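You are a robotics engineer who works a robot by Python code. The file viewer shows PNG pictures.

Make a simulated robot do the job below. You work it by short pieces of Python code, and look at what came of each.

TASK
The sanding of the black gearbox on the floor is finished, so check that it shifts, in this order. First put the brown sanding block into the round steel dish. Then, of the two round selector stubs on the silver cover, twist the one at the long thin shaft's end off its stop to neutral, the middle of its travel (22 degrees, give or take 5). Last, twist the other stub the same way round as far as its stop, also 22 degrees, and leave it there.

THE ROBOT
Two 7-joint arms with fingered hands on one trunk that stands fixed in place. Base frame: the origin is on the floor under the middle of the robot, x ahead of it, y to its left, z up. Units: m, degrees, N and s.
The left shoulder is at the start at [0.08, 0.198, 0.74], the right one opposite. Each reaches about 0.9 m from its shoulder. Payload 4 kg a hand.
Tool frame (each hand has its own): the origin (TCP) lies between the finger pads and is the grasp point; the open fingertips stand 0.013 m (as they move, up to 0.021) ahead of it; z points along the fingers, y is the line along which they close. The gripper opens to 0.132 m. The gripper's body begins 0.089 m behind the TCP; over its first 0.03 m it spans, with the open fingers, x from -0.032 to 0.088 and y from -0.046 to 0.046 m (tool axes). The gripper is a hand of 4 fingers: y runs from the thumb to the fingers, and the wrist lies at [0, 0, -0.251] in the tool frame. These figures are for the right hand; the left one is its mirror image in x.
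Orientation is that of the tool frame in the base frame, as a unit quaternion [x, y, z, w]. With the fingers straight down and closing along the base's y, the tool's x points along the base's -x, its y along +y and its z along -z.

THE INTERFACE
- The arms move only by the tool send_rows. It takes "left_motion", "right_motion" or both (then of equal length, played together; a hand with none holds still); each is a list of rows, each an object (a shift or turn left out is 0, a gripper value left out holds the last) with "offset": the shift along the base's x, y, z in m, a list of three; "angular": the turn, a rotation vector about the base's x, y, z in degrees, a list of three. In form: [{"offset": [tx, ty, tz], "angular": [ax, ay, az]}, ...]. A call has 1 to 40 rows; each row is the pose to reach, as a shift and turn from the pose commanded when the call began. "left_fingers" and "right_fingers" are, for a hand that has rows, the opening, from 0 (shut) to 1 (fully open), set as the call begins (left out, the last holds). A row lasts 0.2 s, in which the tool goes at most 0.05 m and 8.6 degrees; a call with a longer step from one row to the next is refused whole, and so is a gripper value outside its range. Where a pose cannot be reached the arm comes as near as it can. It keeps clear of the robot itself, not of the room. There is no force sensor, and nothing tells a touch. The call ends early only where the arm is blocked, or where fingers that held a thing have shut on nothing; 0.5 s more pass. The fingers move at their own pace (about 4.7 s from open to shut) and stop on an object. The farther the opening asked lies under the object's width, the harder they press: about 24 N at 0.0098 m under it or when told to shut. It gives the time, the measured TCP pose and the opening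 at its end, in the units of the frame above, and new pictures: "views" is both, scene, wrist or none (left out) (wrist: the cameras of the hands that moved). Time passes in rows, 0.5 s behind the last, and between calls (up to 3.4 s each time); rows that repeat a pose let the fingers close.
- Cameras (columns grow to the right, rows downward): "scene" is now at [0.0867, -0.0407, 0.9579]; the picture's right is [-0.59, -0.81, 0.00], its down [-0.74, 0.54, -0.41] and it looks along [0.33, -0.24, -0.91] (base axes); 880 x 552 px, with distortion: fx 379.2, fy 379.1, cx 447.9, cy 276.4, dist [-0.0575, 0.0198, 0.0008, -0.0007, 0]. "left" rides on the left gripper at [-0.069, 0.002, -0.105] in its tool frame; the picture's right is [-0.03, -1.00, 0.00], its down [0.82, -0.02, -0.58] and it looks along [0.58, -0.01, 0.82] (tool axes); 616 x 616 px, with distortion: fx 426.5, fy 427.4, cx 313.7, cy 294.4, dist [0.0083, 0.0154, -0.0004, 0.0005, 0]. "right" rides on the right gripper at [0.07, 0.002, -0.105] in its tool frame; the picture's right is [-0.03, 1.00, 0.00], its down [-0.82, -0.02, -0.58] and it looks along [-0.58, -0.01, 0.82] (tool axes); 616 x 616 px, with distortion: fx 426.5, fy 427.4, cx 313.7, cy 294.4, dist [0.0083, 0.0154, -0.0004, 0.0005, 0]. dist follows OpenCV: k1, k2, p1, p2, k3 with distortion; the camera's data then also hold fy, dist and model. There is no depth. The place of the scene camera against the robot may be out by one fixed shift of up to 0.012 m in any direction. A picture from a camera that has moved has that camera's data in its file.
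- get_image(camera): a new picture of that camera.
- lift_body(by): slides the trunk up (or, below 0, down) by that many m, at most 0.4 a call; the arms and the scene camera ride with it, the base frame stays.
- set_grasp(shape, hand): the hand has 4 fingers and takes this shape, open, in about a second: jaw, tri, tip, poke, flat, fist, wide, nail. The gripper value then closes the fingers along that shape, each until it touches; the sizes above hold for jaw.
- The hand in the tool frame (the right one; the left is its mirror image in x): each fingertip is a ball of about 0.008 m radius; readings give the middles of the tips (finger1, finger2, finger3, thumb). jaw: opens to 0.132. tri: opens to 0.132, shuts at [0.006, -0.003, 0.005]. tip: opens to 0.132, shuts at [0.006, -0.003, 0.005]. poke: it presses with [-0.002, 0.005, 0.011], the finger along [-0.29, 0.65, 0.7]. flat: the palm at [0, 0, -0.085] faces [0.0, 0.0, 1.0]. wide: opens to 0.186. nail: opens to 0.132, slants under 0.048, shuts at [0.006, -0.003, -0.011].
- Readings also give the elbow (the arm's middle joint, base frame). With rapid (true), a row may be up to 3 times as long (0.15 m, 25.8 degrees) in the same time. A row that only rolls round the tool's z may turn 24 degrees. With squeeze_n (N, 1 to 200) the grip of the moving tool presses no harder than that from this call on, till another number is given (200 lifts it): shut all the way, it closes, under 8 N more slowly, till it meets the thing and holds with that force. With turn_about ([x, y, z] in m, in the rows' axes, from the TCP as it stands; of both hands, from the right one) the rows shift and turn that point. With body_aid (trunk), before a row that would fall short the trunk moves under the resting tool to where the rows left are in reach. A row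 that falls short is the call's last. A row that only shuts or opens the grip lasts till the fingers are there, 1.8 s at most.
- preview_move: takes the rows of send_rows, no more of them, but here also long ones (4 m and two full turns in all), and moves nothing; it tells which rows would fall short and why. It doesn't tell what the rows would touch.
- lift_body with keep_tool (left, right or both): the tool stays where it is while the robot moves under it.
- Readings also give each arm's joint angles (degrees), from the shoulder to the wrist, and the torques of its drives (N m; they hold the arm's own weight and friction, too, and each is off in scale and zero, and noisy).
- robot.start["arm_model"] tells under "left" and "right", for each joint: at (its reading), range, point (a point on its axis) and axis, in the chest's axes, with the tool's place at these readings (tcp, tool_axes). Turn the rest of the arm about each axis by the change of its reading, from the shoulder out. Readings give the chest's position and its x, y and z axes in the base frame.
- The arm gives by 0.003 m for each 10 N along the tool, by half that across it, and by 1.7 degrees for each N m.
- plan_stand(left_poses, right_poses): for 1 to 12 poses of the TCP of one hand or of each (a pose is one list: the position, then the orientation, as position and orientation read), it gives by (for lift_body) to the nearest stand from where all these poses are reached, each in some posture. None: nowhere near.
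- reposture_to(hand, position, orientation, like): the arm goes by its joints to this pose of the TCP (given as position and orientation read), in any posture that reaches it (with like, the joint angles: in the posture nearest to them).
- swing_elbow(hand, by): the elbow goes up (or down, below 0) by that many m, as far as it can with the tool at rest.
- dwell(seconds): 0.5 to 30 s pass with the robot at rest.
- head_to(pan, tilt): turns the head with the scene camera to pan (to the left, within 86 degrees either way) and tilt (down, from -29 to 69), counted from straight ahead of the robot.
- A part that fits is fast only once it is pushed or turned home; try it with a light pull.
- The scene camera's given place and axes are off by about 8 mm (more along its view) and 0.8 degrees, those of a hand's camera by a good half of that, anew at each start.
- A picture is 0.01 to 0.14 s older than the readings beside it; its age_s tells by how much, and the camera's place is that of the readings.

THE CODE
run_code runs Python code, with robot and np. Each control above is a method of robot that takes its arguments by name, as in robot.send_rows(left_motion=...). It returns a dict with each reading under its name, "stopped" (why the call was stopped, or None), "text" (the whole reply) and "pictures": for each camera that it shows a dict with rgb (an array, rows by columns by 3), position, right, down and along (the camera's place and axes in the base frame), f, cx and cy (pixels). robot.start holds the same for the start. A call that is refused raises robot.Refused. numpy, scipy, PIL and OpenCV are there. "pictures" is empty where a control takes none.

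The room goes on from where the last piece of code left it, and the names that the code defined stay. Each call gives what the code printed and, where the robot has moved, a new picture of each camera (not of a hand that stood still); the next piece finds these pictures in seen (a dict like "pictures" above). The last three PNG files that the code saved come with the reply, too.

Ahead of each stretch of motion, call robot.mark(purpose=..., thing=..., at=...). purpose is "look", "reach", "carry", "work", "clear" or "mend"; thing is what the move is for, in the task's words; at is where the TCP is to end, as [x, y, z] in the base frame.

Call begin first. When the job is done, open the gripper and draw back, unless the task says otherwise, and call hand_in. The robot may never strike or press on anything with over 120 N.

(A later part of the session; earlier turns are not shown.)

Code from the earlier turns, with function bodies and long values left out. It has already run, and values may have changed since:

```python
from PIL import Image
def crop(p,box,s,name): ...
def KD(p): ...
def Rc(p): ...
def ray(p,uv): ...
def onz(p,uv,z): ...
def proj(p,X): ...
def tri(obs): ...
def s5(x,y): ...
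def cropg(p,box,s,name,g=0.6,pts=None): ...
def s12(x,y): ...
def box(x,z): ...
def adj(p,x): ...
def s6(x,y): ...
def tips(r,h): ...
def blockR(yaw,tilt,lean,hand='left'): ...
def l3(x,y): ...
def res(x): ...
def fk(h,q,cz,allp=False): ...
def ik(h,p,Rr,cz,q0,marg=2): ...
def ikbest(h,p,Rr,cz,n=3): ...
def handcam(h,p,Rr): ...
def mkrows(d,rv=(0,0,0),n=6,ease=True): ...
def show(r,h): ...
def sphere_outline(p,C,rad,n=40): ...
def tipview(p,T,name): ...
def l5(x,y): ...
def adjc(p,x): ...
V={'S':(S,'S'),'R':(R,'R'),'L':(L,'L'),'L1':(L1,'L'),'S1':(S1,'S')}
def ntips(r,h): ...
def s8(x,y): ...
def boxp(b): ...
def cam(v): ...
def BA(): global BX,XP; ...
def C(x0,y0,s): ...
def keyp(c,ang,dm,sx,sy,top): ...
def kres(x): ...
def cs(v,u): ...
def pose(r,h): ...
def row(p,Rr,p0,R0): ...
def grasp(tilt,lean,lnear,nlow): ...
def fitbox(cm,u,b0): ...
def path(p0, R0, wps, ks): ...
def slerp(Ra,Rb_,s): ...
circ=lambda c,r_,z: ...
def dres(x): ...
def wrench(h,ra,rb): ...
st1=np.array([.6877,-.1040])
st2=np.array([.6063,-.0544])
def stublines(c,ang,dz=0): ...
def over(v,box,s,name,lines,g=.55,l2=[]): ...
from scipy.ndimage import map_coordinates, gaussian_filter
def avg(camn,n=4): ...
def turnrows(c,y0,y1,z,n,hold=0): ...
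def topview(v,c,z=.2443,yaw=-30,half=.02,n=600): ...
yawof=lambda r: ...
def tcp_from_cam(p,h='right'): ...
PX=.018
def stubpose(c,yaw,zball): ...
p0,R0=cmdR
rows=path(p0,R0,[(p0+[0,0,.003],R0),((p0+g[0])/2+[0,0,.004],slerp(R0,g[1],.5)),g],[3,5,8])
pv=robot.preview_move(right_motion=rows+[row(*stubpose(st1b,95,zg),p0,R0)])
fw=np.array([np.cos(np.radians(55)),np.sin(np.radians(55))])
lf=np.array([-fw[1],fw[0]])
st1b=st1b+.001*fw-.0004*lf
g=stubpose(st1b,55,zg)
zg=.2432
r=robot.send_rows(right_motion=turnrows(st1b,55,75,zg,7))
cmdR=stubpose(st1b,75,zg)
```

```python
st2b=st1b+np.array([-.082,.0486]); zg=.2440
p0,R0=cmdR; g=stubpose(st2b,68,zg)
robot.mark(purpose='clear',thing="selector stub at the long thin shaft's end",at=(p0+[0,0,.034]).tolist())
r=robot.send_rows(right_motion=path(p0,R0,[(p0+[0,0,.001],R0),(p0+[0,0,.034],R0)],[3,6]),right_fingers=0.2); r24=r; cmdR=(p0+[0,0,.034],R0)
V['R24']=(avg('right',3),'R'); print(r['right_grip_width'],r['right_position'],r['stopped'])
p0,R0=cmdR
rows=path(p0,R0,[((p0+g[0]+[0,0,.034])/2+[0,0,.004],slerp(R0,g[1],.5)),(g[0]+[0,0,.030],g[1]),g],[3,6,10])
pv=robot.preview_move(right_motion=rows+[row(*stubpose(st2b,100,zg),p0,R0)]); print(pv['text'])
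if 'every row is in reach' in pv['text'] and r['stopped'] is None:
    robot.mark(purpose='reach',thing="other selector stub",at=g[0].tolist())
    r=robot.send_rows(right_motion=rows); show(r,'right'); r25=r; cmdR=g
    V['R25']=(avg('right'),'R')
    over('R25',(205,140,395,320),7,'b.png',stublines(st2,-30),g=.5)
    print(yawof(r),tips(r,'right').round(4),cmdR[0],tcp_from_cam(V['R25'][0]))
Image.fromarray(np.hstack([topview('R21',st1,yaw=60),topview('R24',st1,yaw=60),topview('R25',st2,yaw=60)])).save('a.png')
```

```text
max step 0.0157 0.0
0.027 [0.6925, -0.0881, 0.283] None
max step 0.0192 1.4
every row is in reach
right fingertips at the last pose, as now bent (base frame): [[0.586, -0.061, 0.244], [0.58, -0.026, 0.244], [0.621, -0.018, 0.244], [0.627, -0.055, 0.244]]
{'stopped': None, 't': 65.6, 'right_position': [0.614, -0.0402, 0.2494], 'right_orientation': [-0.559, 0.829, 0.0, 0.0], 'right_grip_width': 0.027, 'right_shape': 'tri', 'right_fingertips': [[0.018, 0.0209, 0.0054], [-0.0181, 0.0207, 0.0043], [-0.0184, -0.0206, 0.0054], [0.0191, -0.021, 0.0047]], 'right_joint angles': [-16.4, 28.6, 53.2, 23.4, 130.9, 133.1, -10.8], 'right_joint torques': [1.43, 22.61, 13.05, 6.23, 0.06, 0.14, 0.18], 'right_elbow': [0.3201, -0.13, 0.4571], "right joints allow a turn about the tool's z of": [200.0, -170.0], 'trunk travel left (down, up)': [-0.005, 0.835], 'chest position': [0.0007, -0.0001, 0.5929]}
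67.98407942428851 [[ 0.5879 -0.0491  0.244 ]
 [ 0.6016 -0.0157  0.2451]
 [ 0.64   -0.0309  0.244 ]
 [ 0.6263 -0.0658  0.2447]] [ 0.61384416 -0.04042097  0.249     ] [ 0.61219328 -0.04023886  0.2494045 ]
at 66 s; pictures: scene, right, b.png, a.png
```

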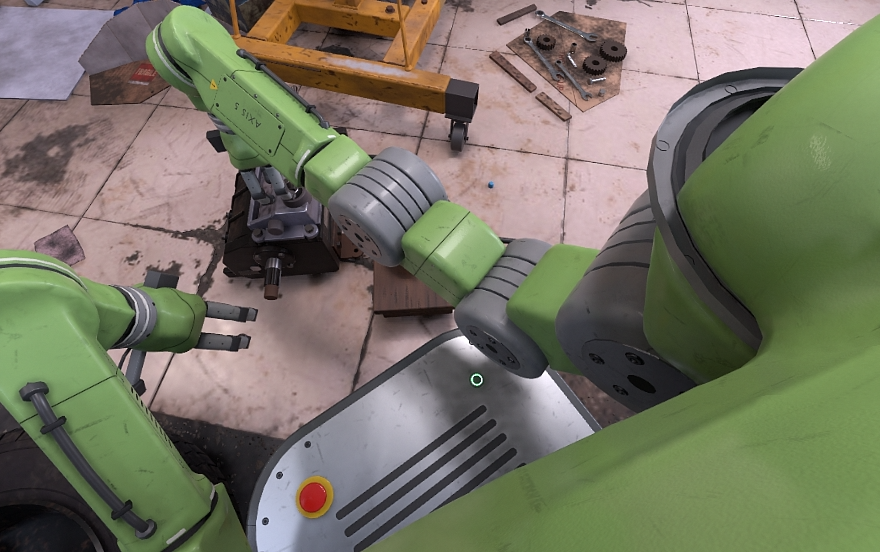

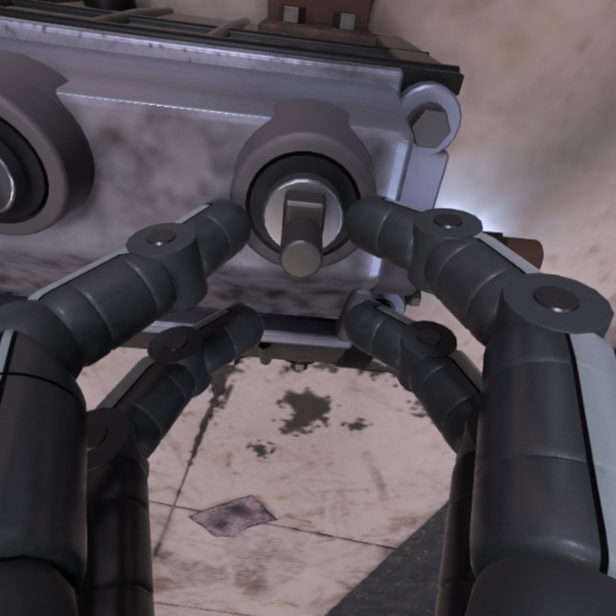

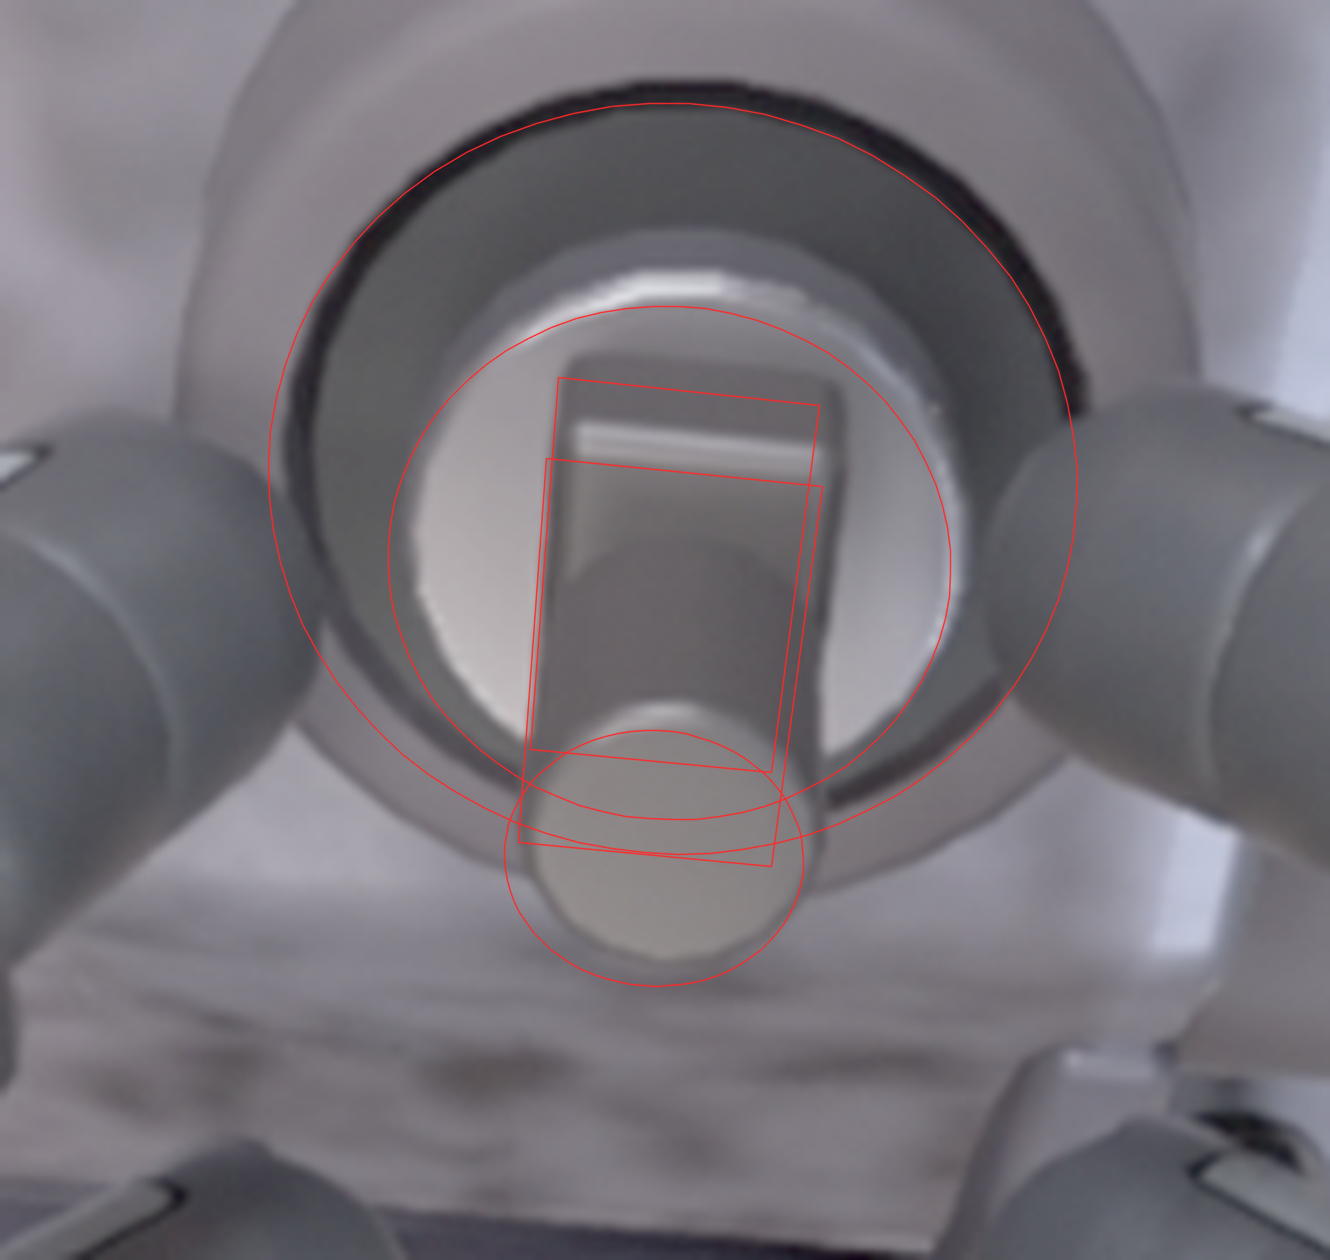

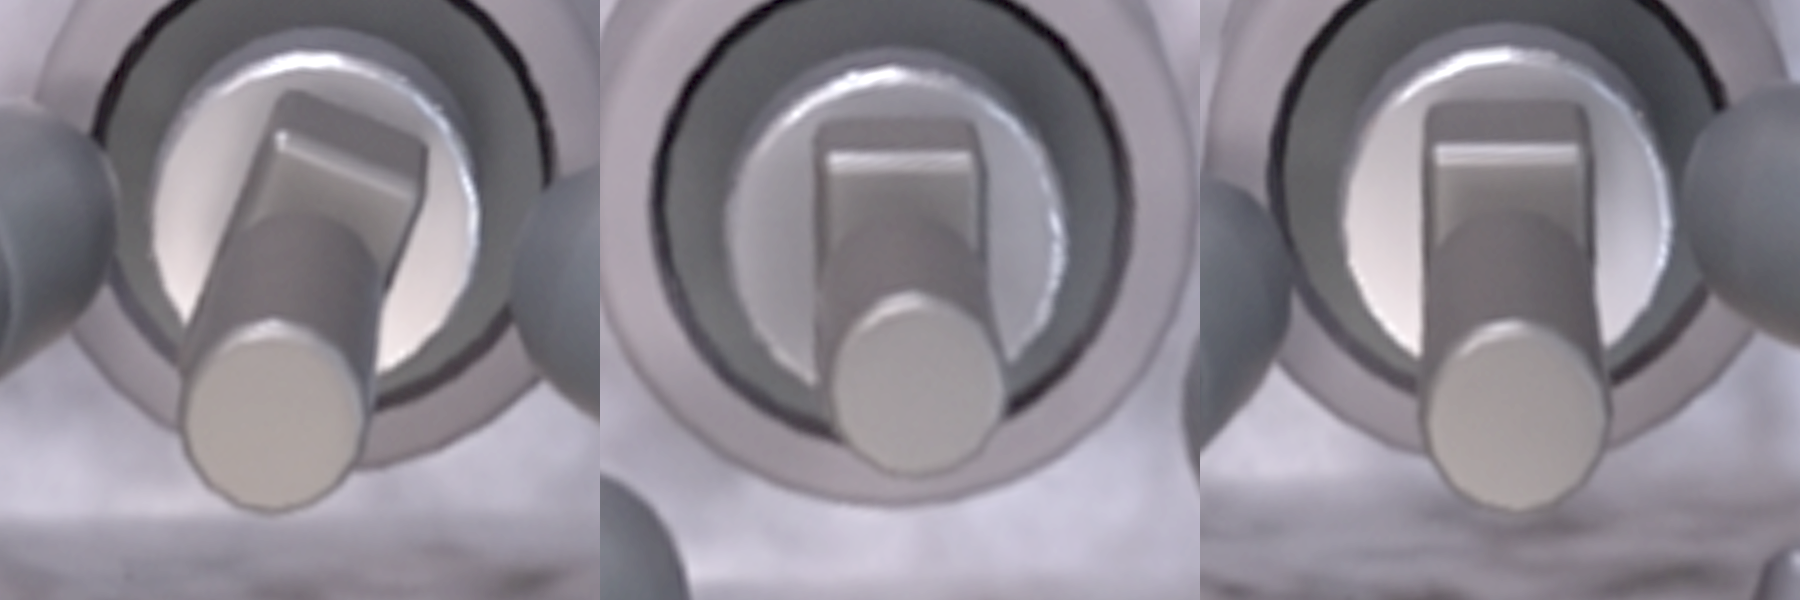

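```python
fw=np.array([np.cos(np.radians(68)),np.sin(np.radians(68))]); lf=np.array([-fw[1],fw[0]])
st2b=st2b+.0012*fw+.0012*lf; zg=.2438; g=stubpose(st2b,68,zg)
r=robot.send_rows(right_motion=mkrows(g[0]-cmdR[0],n=2),right_fingers=0.0); cmdR=g; print(r['t'],r['right_grip_width'],r['right_fingertips'],r['right_position'])
ft=np.array(r['right_fingertips'])
if .003<r['right_grip_width']<.011 and ft[0,1]-ft[3,1]<.0245 and ft[1,1]-ft[2,1]<.014:
    zg=.2432
    robot.mark(purpose='work',thing="other selector stub",at=stubpose(st2b,93,zg)[0].tolist())
    r=robot.send_rows(right_motion=turnrows(st2b,68,93,zg,8)); show(r,'right'); r27=r; cmdR=stubpose(st2b,93,zg)
    V['R27']=(avg('right',3),'R')
    Image.fromarray(np.hstack([topview('R25',st2,yaw=60),topview('R27',st2,yaw=60),topview('R27',st2,yaw=82)])).save('a.png')
    print(yawof(r))
```

```text
67.8 0.0045 [[0.0175, 0.0114, 0.0034], [-0.0179, 0.0039, 0.0039], [-0.0183, -0.0056, 0.003], [0.0189, -0.0102, 0.0053]] [0.613, -0.0405, 0.2491]
{'stopped': None, 't': 69.7, 'right_position': [0.6057, -0.0391, 0.2491], 'right_orientation': [0.724, -0.69, 0.002, 0.002], 'right_grip_width': 0.0046, 'right_shape': 'tri', 'right_fingertips': [[0.0178, 0.0096, 0.0034], [-0.0179, 0.0039, 0.0039], [-0.0183, -0.0056, 0.003], [0.019, -0.0116, 0.005]], 'right_joint angles': [-17.0, 26.0, 58.5, 19.9, 131.5, 131.7, -33.9], 'right_joint torques': [-0.05, 20.46, 11.92, 5.31, 0.81, 0.8, 0.13], 'right_elbow': [0.3124, -0.1279, 0.4599], "right joints allow a turn about the tool's z of": [230.0, -140.0], 'trunk travel left (down, up)': [-0.005, 0.835], 'chest position': [0.0005, -0.0001, 0.5929]}
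92.75487519939249
at 70 s; pictures: scene, right, a.png
```

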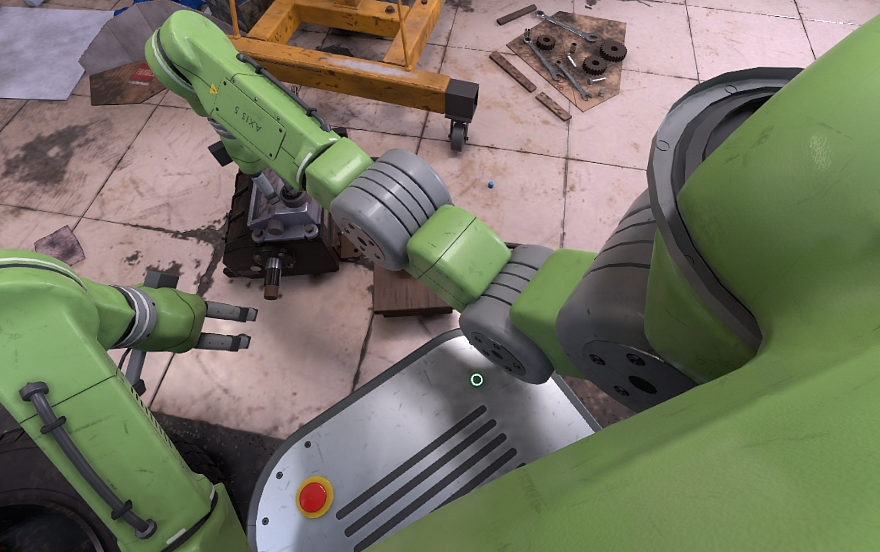

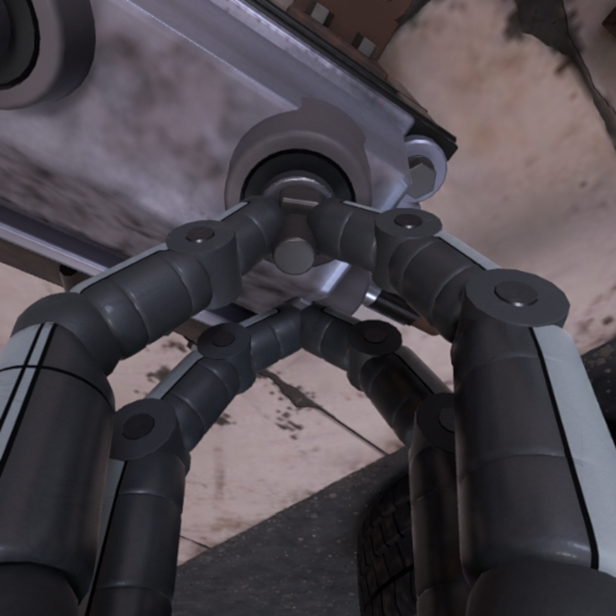

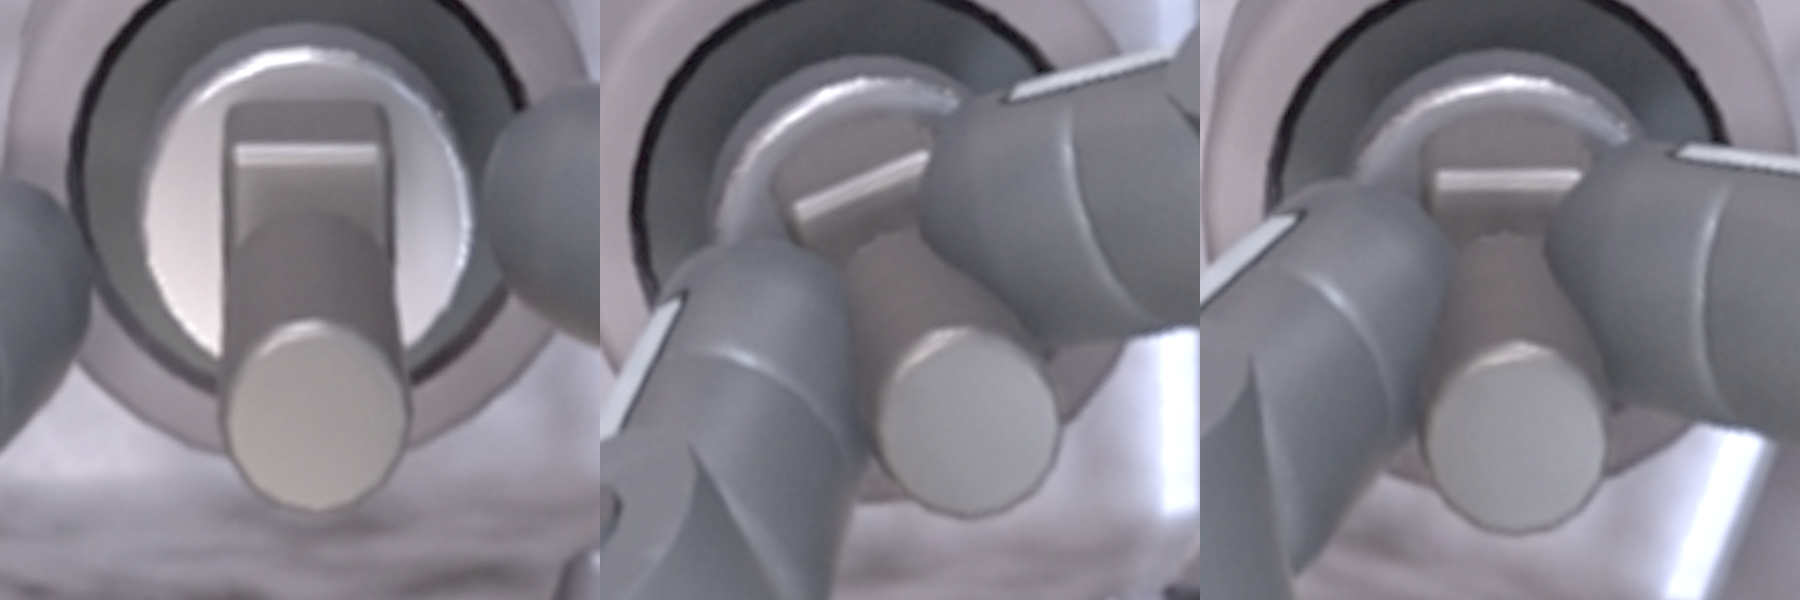

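```python
p0,R0=cmdR; end=(np.array([.55,-.28,.35]),blockR(70,0,0,'right'))
robot.mark(purpose='clear',thing="other selector stub",at=end[0].tolist())
r=robot.send_rows(right_motion=path(p0,R0,[(p0+[0,0,.001],R0),(p0+[0,0,.04],R0)],[3,6]),right_fingers=0.3); r28=r; cmdR=(p0+[0,0,.04],R0)
V['R28']=(avg('right',3),'R'); print(r['right_grip_width'],r['right_position'],r['stopped'])
def keyangle(v,c,y0):
    best=[]
    ys=np.arange(y0-8,y0+8.1,.5)
    for y in ys:
        im=topview(v,c,yaw=y,n=200).astype(float).mean(2)[38:70,84:116]
        best.append((np.diff(im.mean(1))**2).sum())
    return ys[int(np.argmax(best))]
A={n:keyangle(*a) for n,a in {'far before':('R21',st1,39),'far after':('R24',st1,60),'near before':('R25',st2,60),'near after':('R28',st2,82)}.items()}; print(A)
Image.fromarray(np.hstack([topview('R25',st2,yaw=60),topview('R28',st2,yaw=60),topview('R28',st2,yaw=82)])).save('a.png')
if abs(A['near after']-A['near before']-22)<2.1:
    p0,R0=cmdR
    rows=path(p0,R0,[(p0+[-.008,-.03,.035],slerp(R0,end[1],.15)),end],[3,11])
    pv=robot.preview_move(right_motion=rows); print(pv['text'])
    if 'every row is in reach' in pv['text']:
        r=robot.send_rows(right_motion=rows,right_fingers=1.0); show(r,'right'); cmdR=end
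```

```text
max step 0.0186 0.0
0.0391 [0.6048, -0.0393, 0.2879] None
{'far before': np.float64(39.5), 'far after': np.float64(61.5), 'near before': np.float64(60.5), 'near after': np.float64(79.5)}
at 72 s; pictures: scene, right, a.png
```

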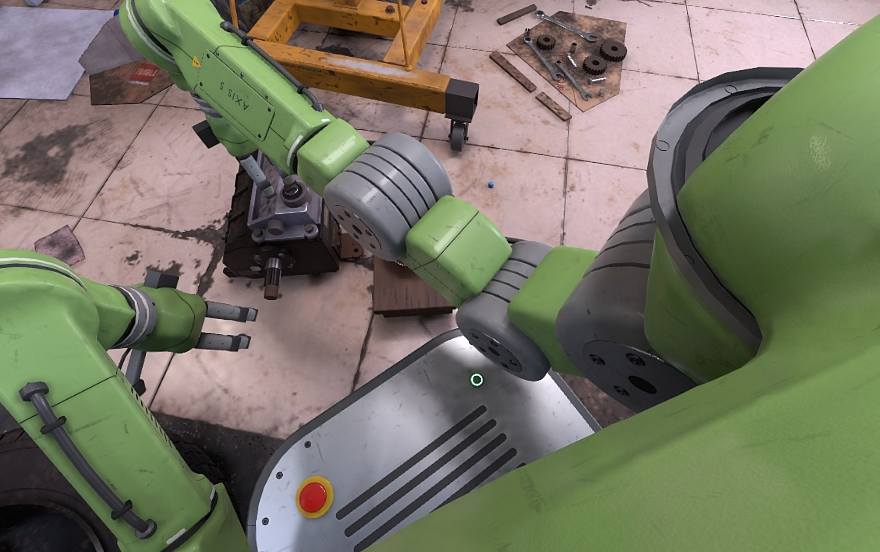

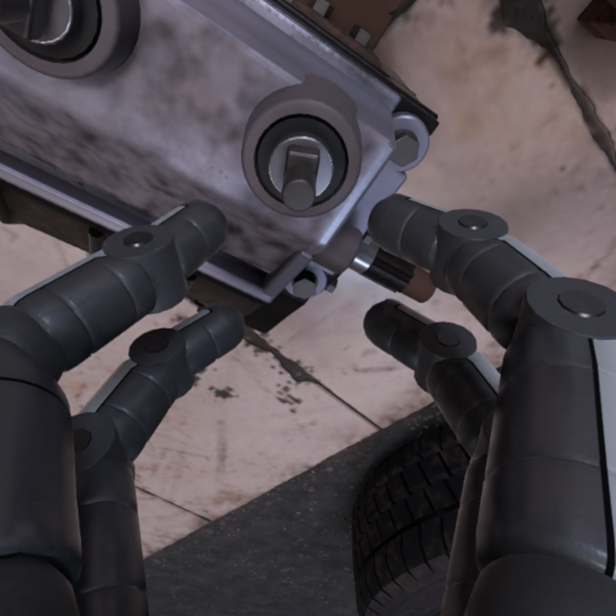

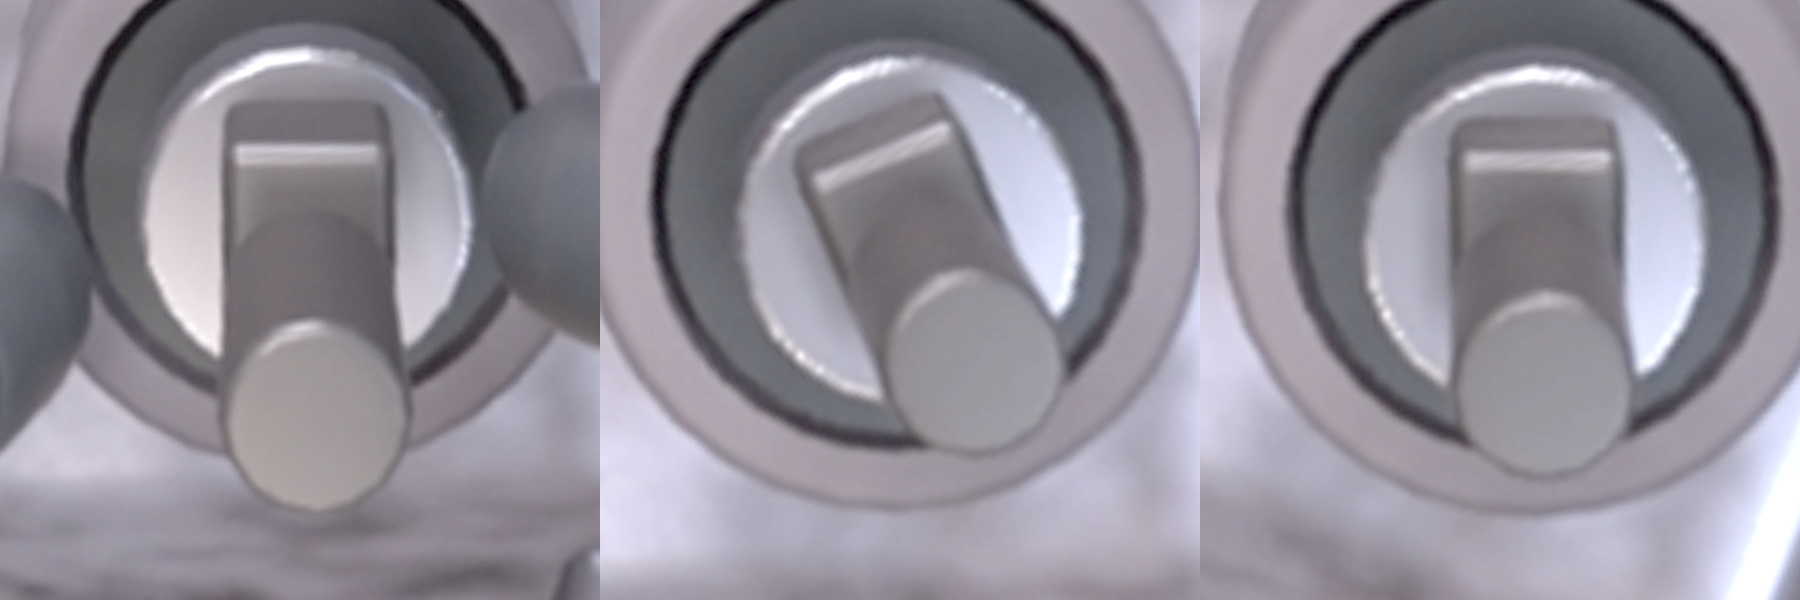

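```python
def edges(v,c,yaw):
    im=gaussian_filter(topview(v,c,yaw=yaw).astype(float).mean(2),3)
    gy,gx=np.gradient(im)
    y0=85+np.argmin(gy[85:135,270:360].mean(1))
    xl=180+np.argmin(gx[y0+30:y0+110,180:290].mean(0)); xr=350+np.argmax(gx[y0+30:y0+110,350:450].mean(0))
    ys=np.arange(y0+55,y0+150); xs=np.arange(xl+25,xr-25)
    sl=np.polyfit(ys,[np.argmin(gx[y,xl-12:xl+12]) for y in ys],1)[0]
    sr=np.polyfit(ys,[np.argmax(gx[y,xr-12:xr+12]) for y in ys],1)[0]
    sn=np.polyfit(xs,[np.argmin(gy[y0-10:y0+10,x]) for x in xs],1)[0]
    sh=np.polyfit(xs,[np.argmax(gy[y0+15:y0+55,x]) for x in xs],1)[0]
    a=yaw+np.degrees([sl,sr,-sn,-sh]); return a.round(1),a.mean().round(1)
V['R28']=(avg('right',8),'R')
for n,a_ in {'far before':('R21',st1,38.5),'far after':('R24',st1,60),'near before':('R25',st2,60),'near after':('R28',st2,82)}.items(): print(n,edges(*a_))
```

```text
far before (array([38.5, 38.5, 38.3, 38.5]), np.float64(38.5))
far after (array([60.7, 63.6, 58.9, 58.1]), np.float64(60.3))
near before (array([60.2, 60. , 60.2, 59.8]), np.float64(60.1))
near after (array([82.4, 84.2, 83.9, 81.7]), np.float64(83.1))
at 72 s; pictures: none, as the robot has not moved
```

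```python
p0,R0=cmdR
rows=path(p0,R0,[(p0+[-.008,-.03,.035],slerp(R0,end[1],.15)),end],[3,11])
pv=robot.preview_move(right_motion=rows); print(pv['text'])
if 'every row is in reach' in pv['text']:
    r=robot.send_rows(right_motion=rows,right_fingers=1.0); show(r,'right'); cmdR=end
    V['R29']=(avg('right',4),'R')
    cropg(avg('scene'),(210,80,480,330),4,'a.png',.7)
    Image.fromarray(np.hstack([topview('R29',st1,yaw=60),topview('R29',st2,yaw=60)])).save('b.png')
```

```text
max step 0.038 3.3
every row is in reach
right fingertips at the last pose, as now bent (base frame): [[0.517, -0.288, 0.345], [0.529, -0.254, 0.345], [0.581, -0.273, 0.345], [0.57, -0.307, 0.345]]
{'stopped': None, 't': 75.2, 'right_position': [0.5508, -0.2811, 0.3505], 'right_orientation': [-0.574, 0.819, 0.002, 0.002], 'right_grip_width': 0.1314, 'right_shape': 'tri', 'right_fingertips': [[0.0174, 0.0737, 0.0049], [-0.0182, 0.0739, 0.0054], [-0.0178, -0.0738, 0.004], [0.0186, -0.074, 0.0058]], 'right_joint angles': [10.2, 11.2, 94.9, 8.4, 116.7, 152.1, -53.8], 'right_joint torques': [0.95, 17.52, 11.93, 6.09, -0.07, 0.22, 0.22], 'right_elbow': [0.2636, -0.2305, 0.5047], "right joints allow a turn about the tool's z of": [230.0, -120.0], 'trunk travel left (down, up)': [-0.005, 0.835], 'chest position': [0.0004, -0.0005, 0.593]}
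at 75 s; pictures: scene, right, a.png, b.png
```

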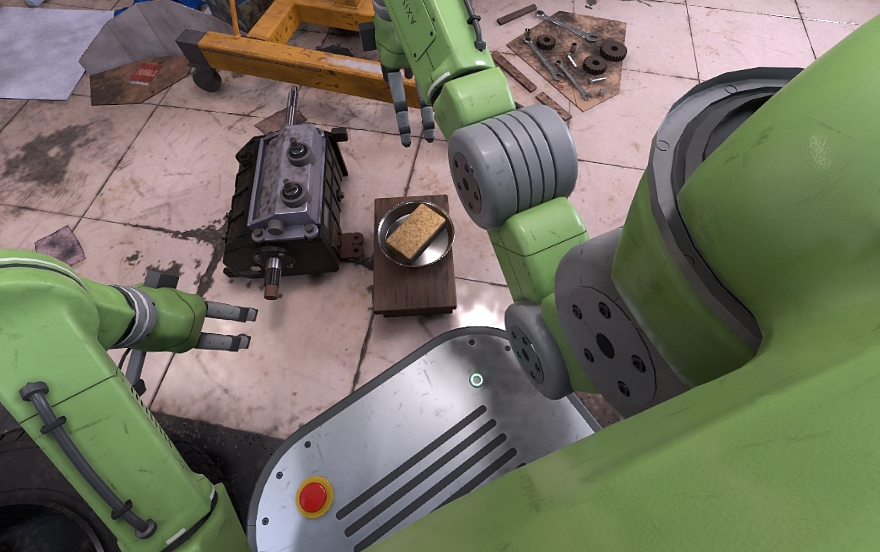

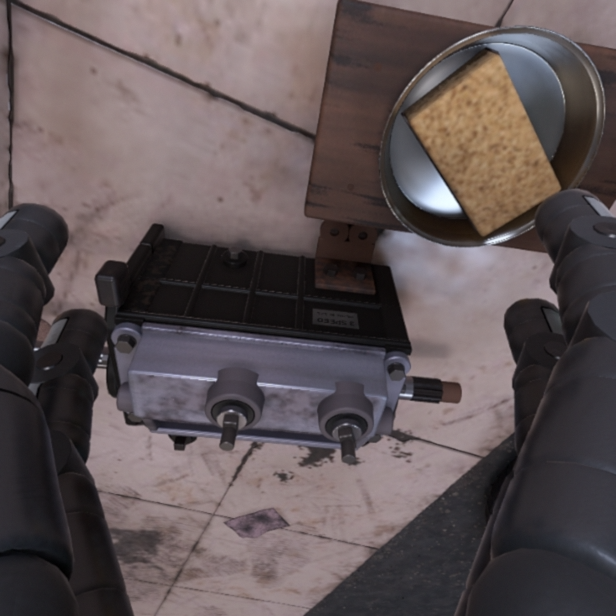

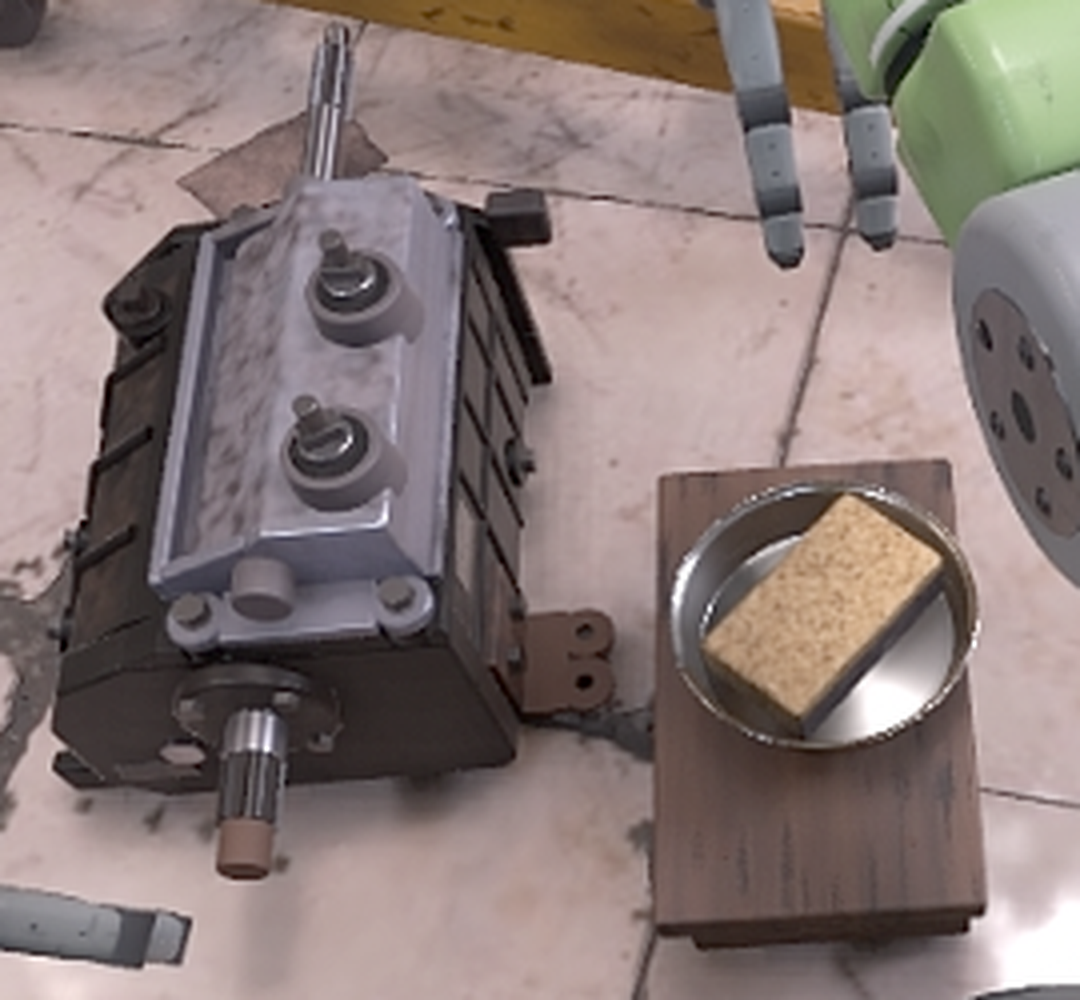

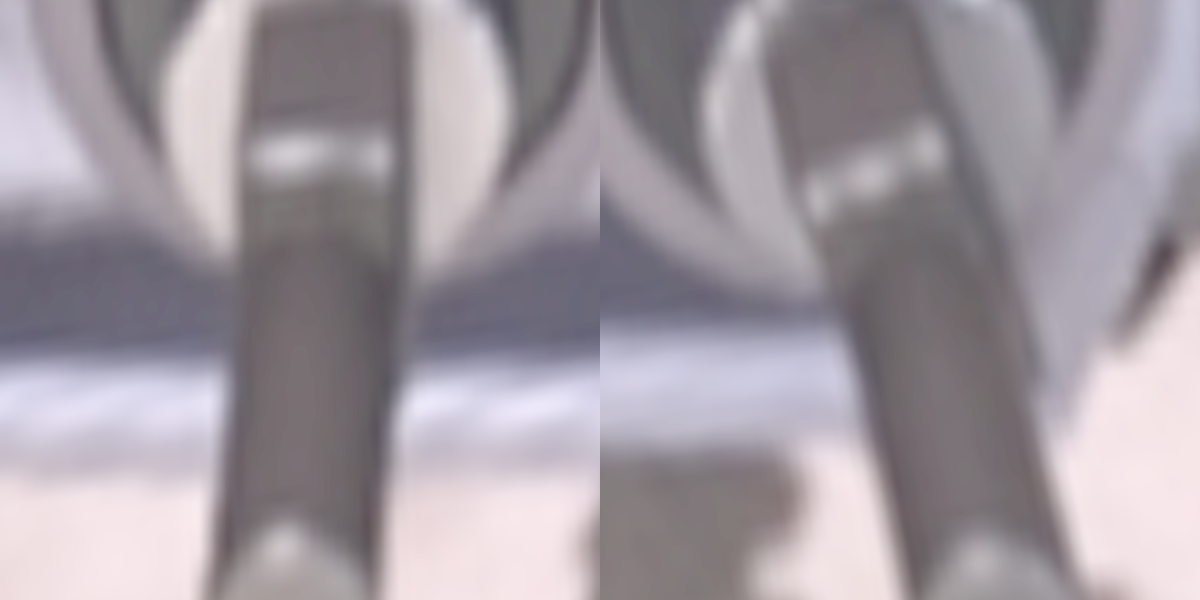

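Request:
hand_in()

```text
Handed in.
```

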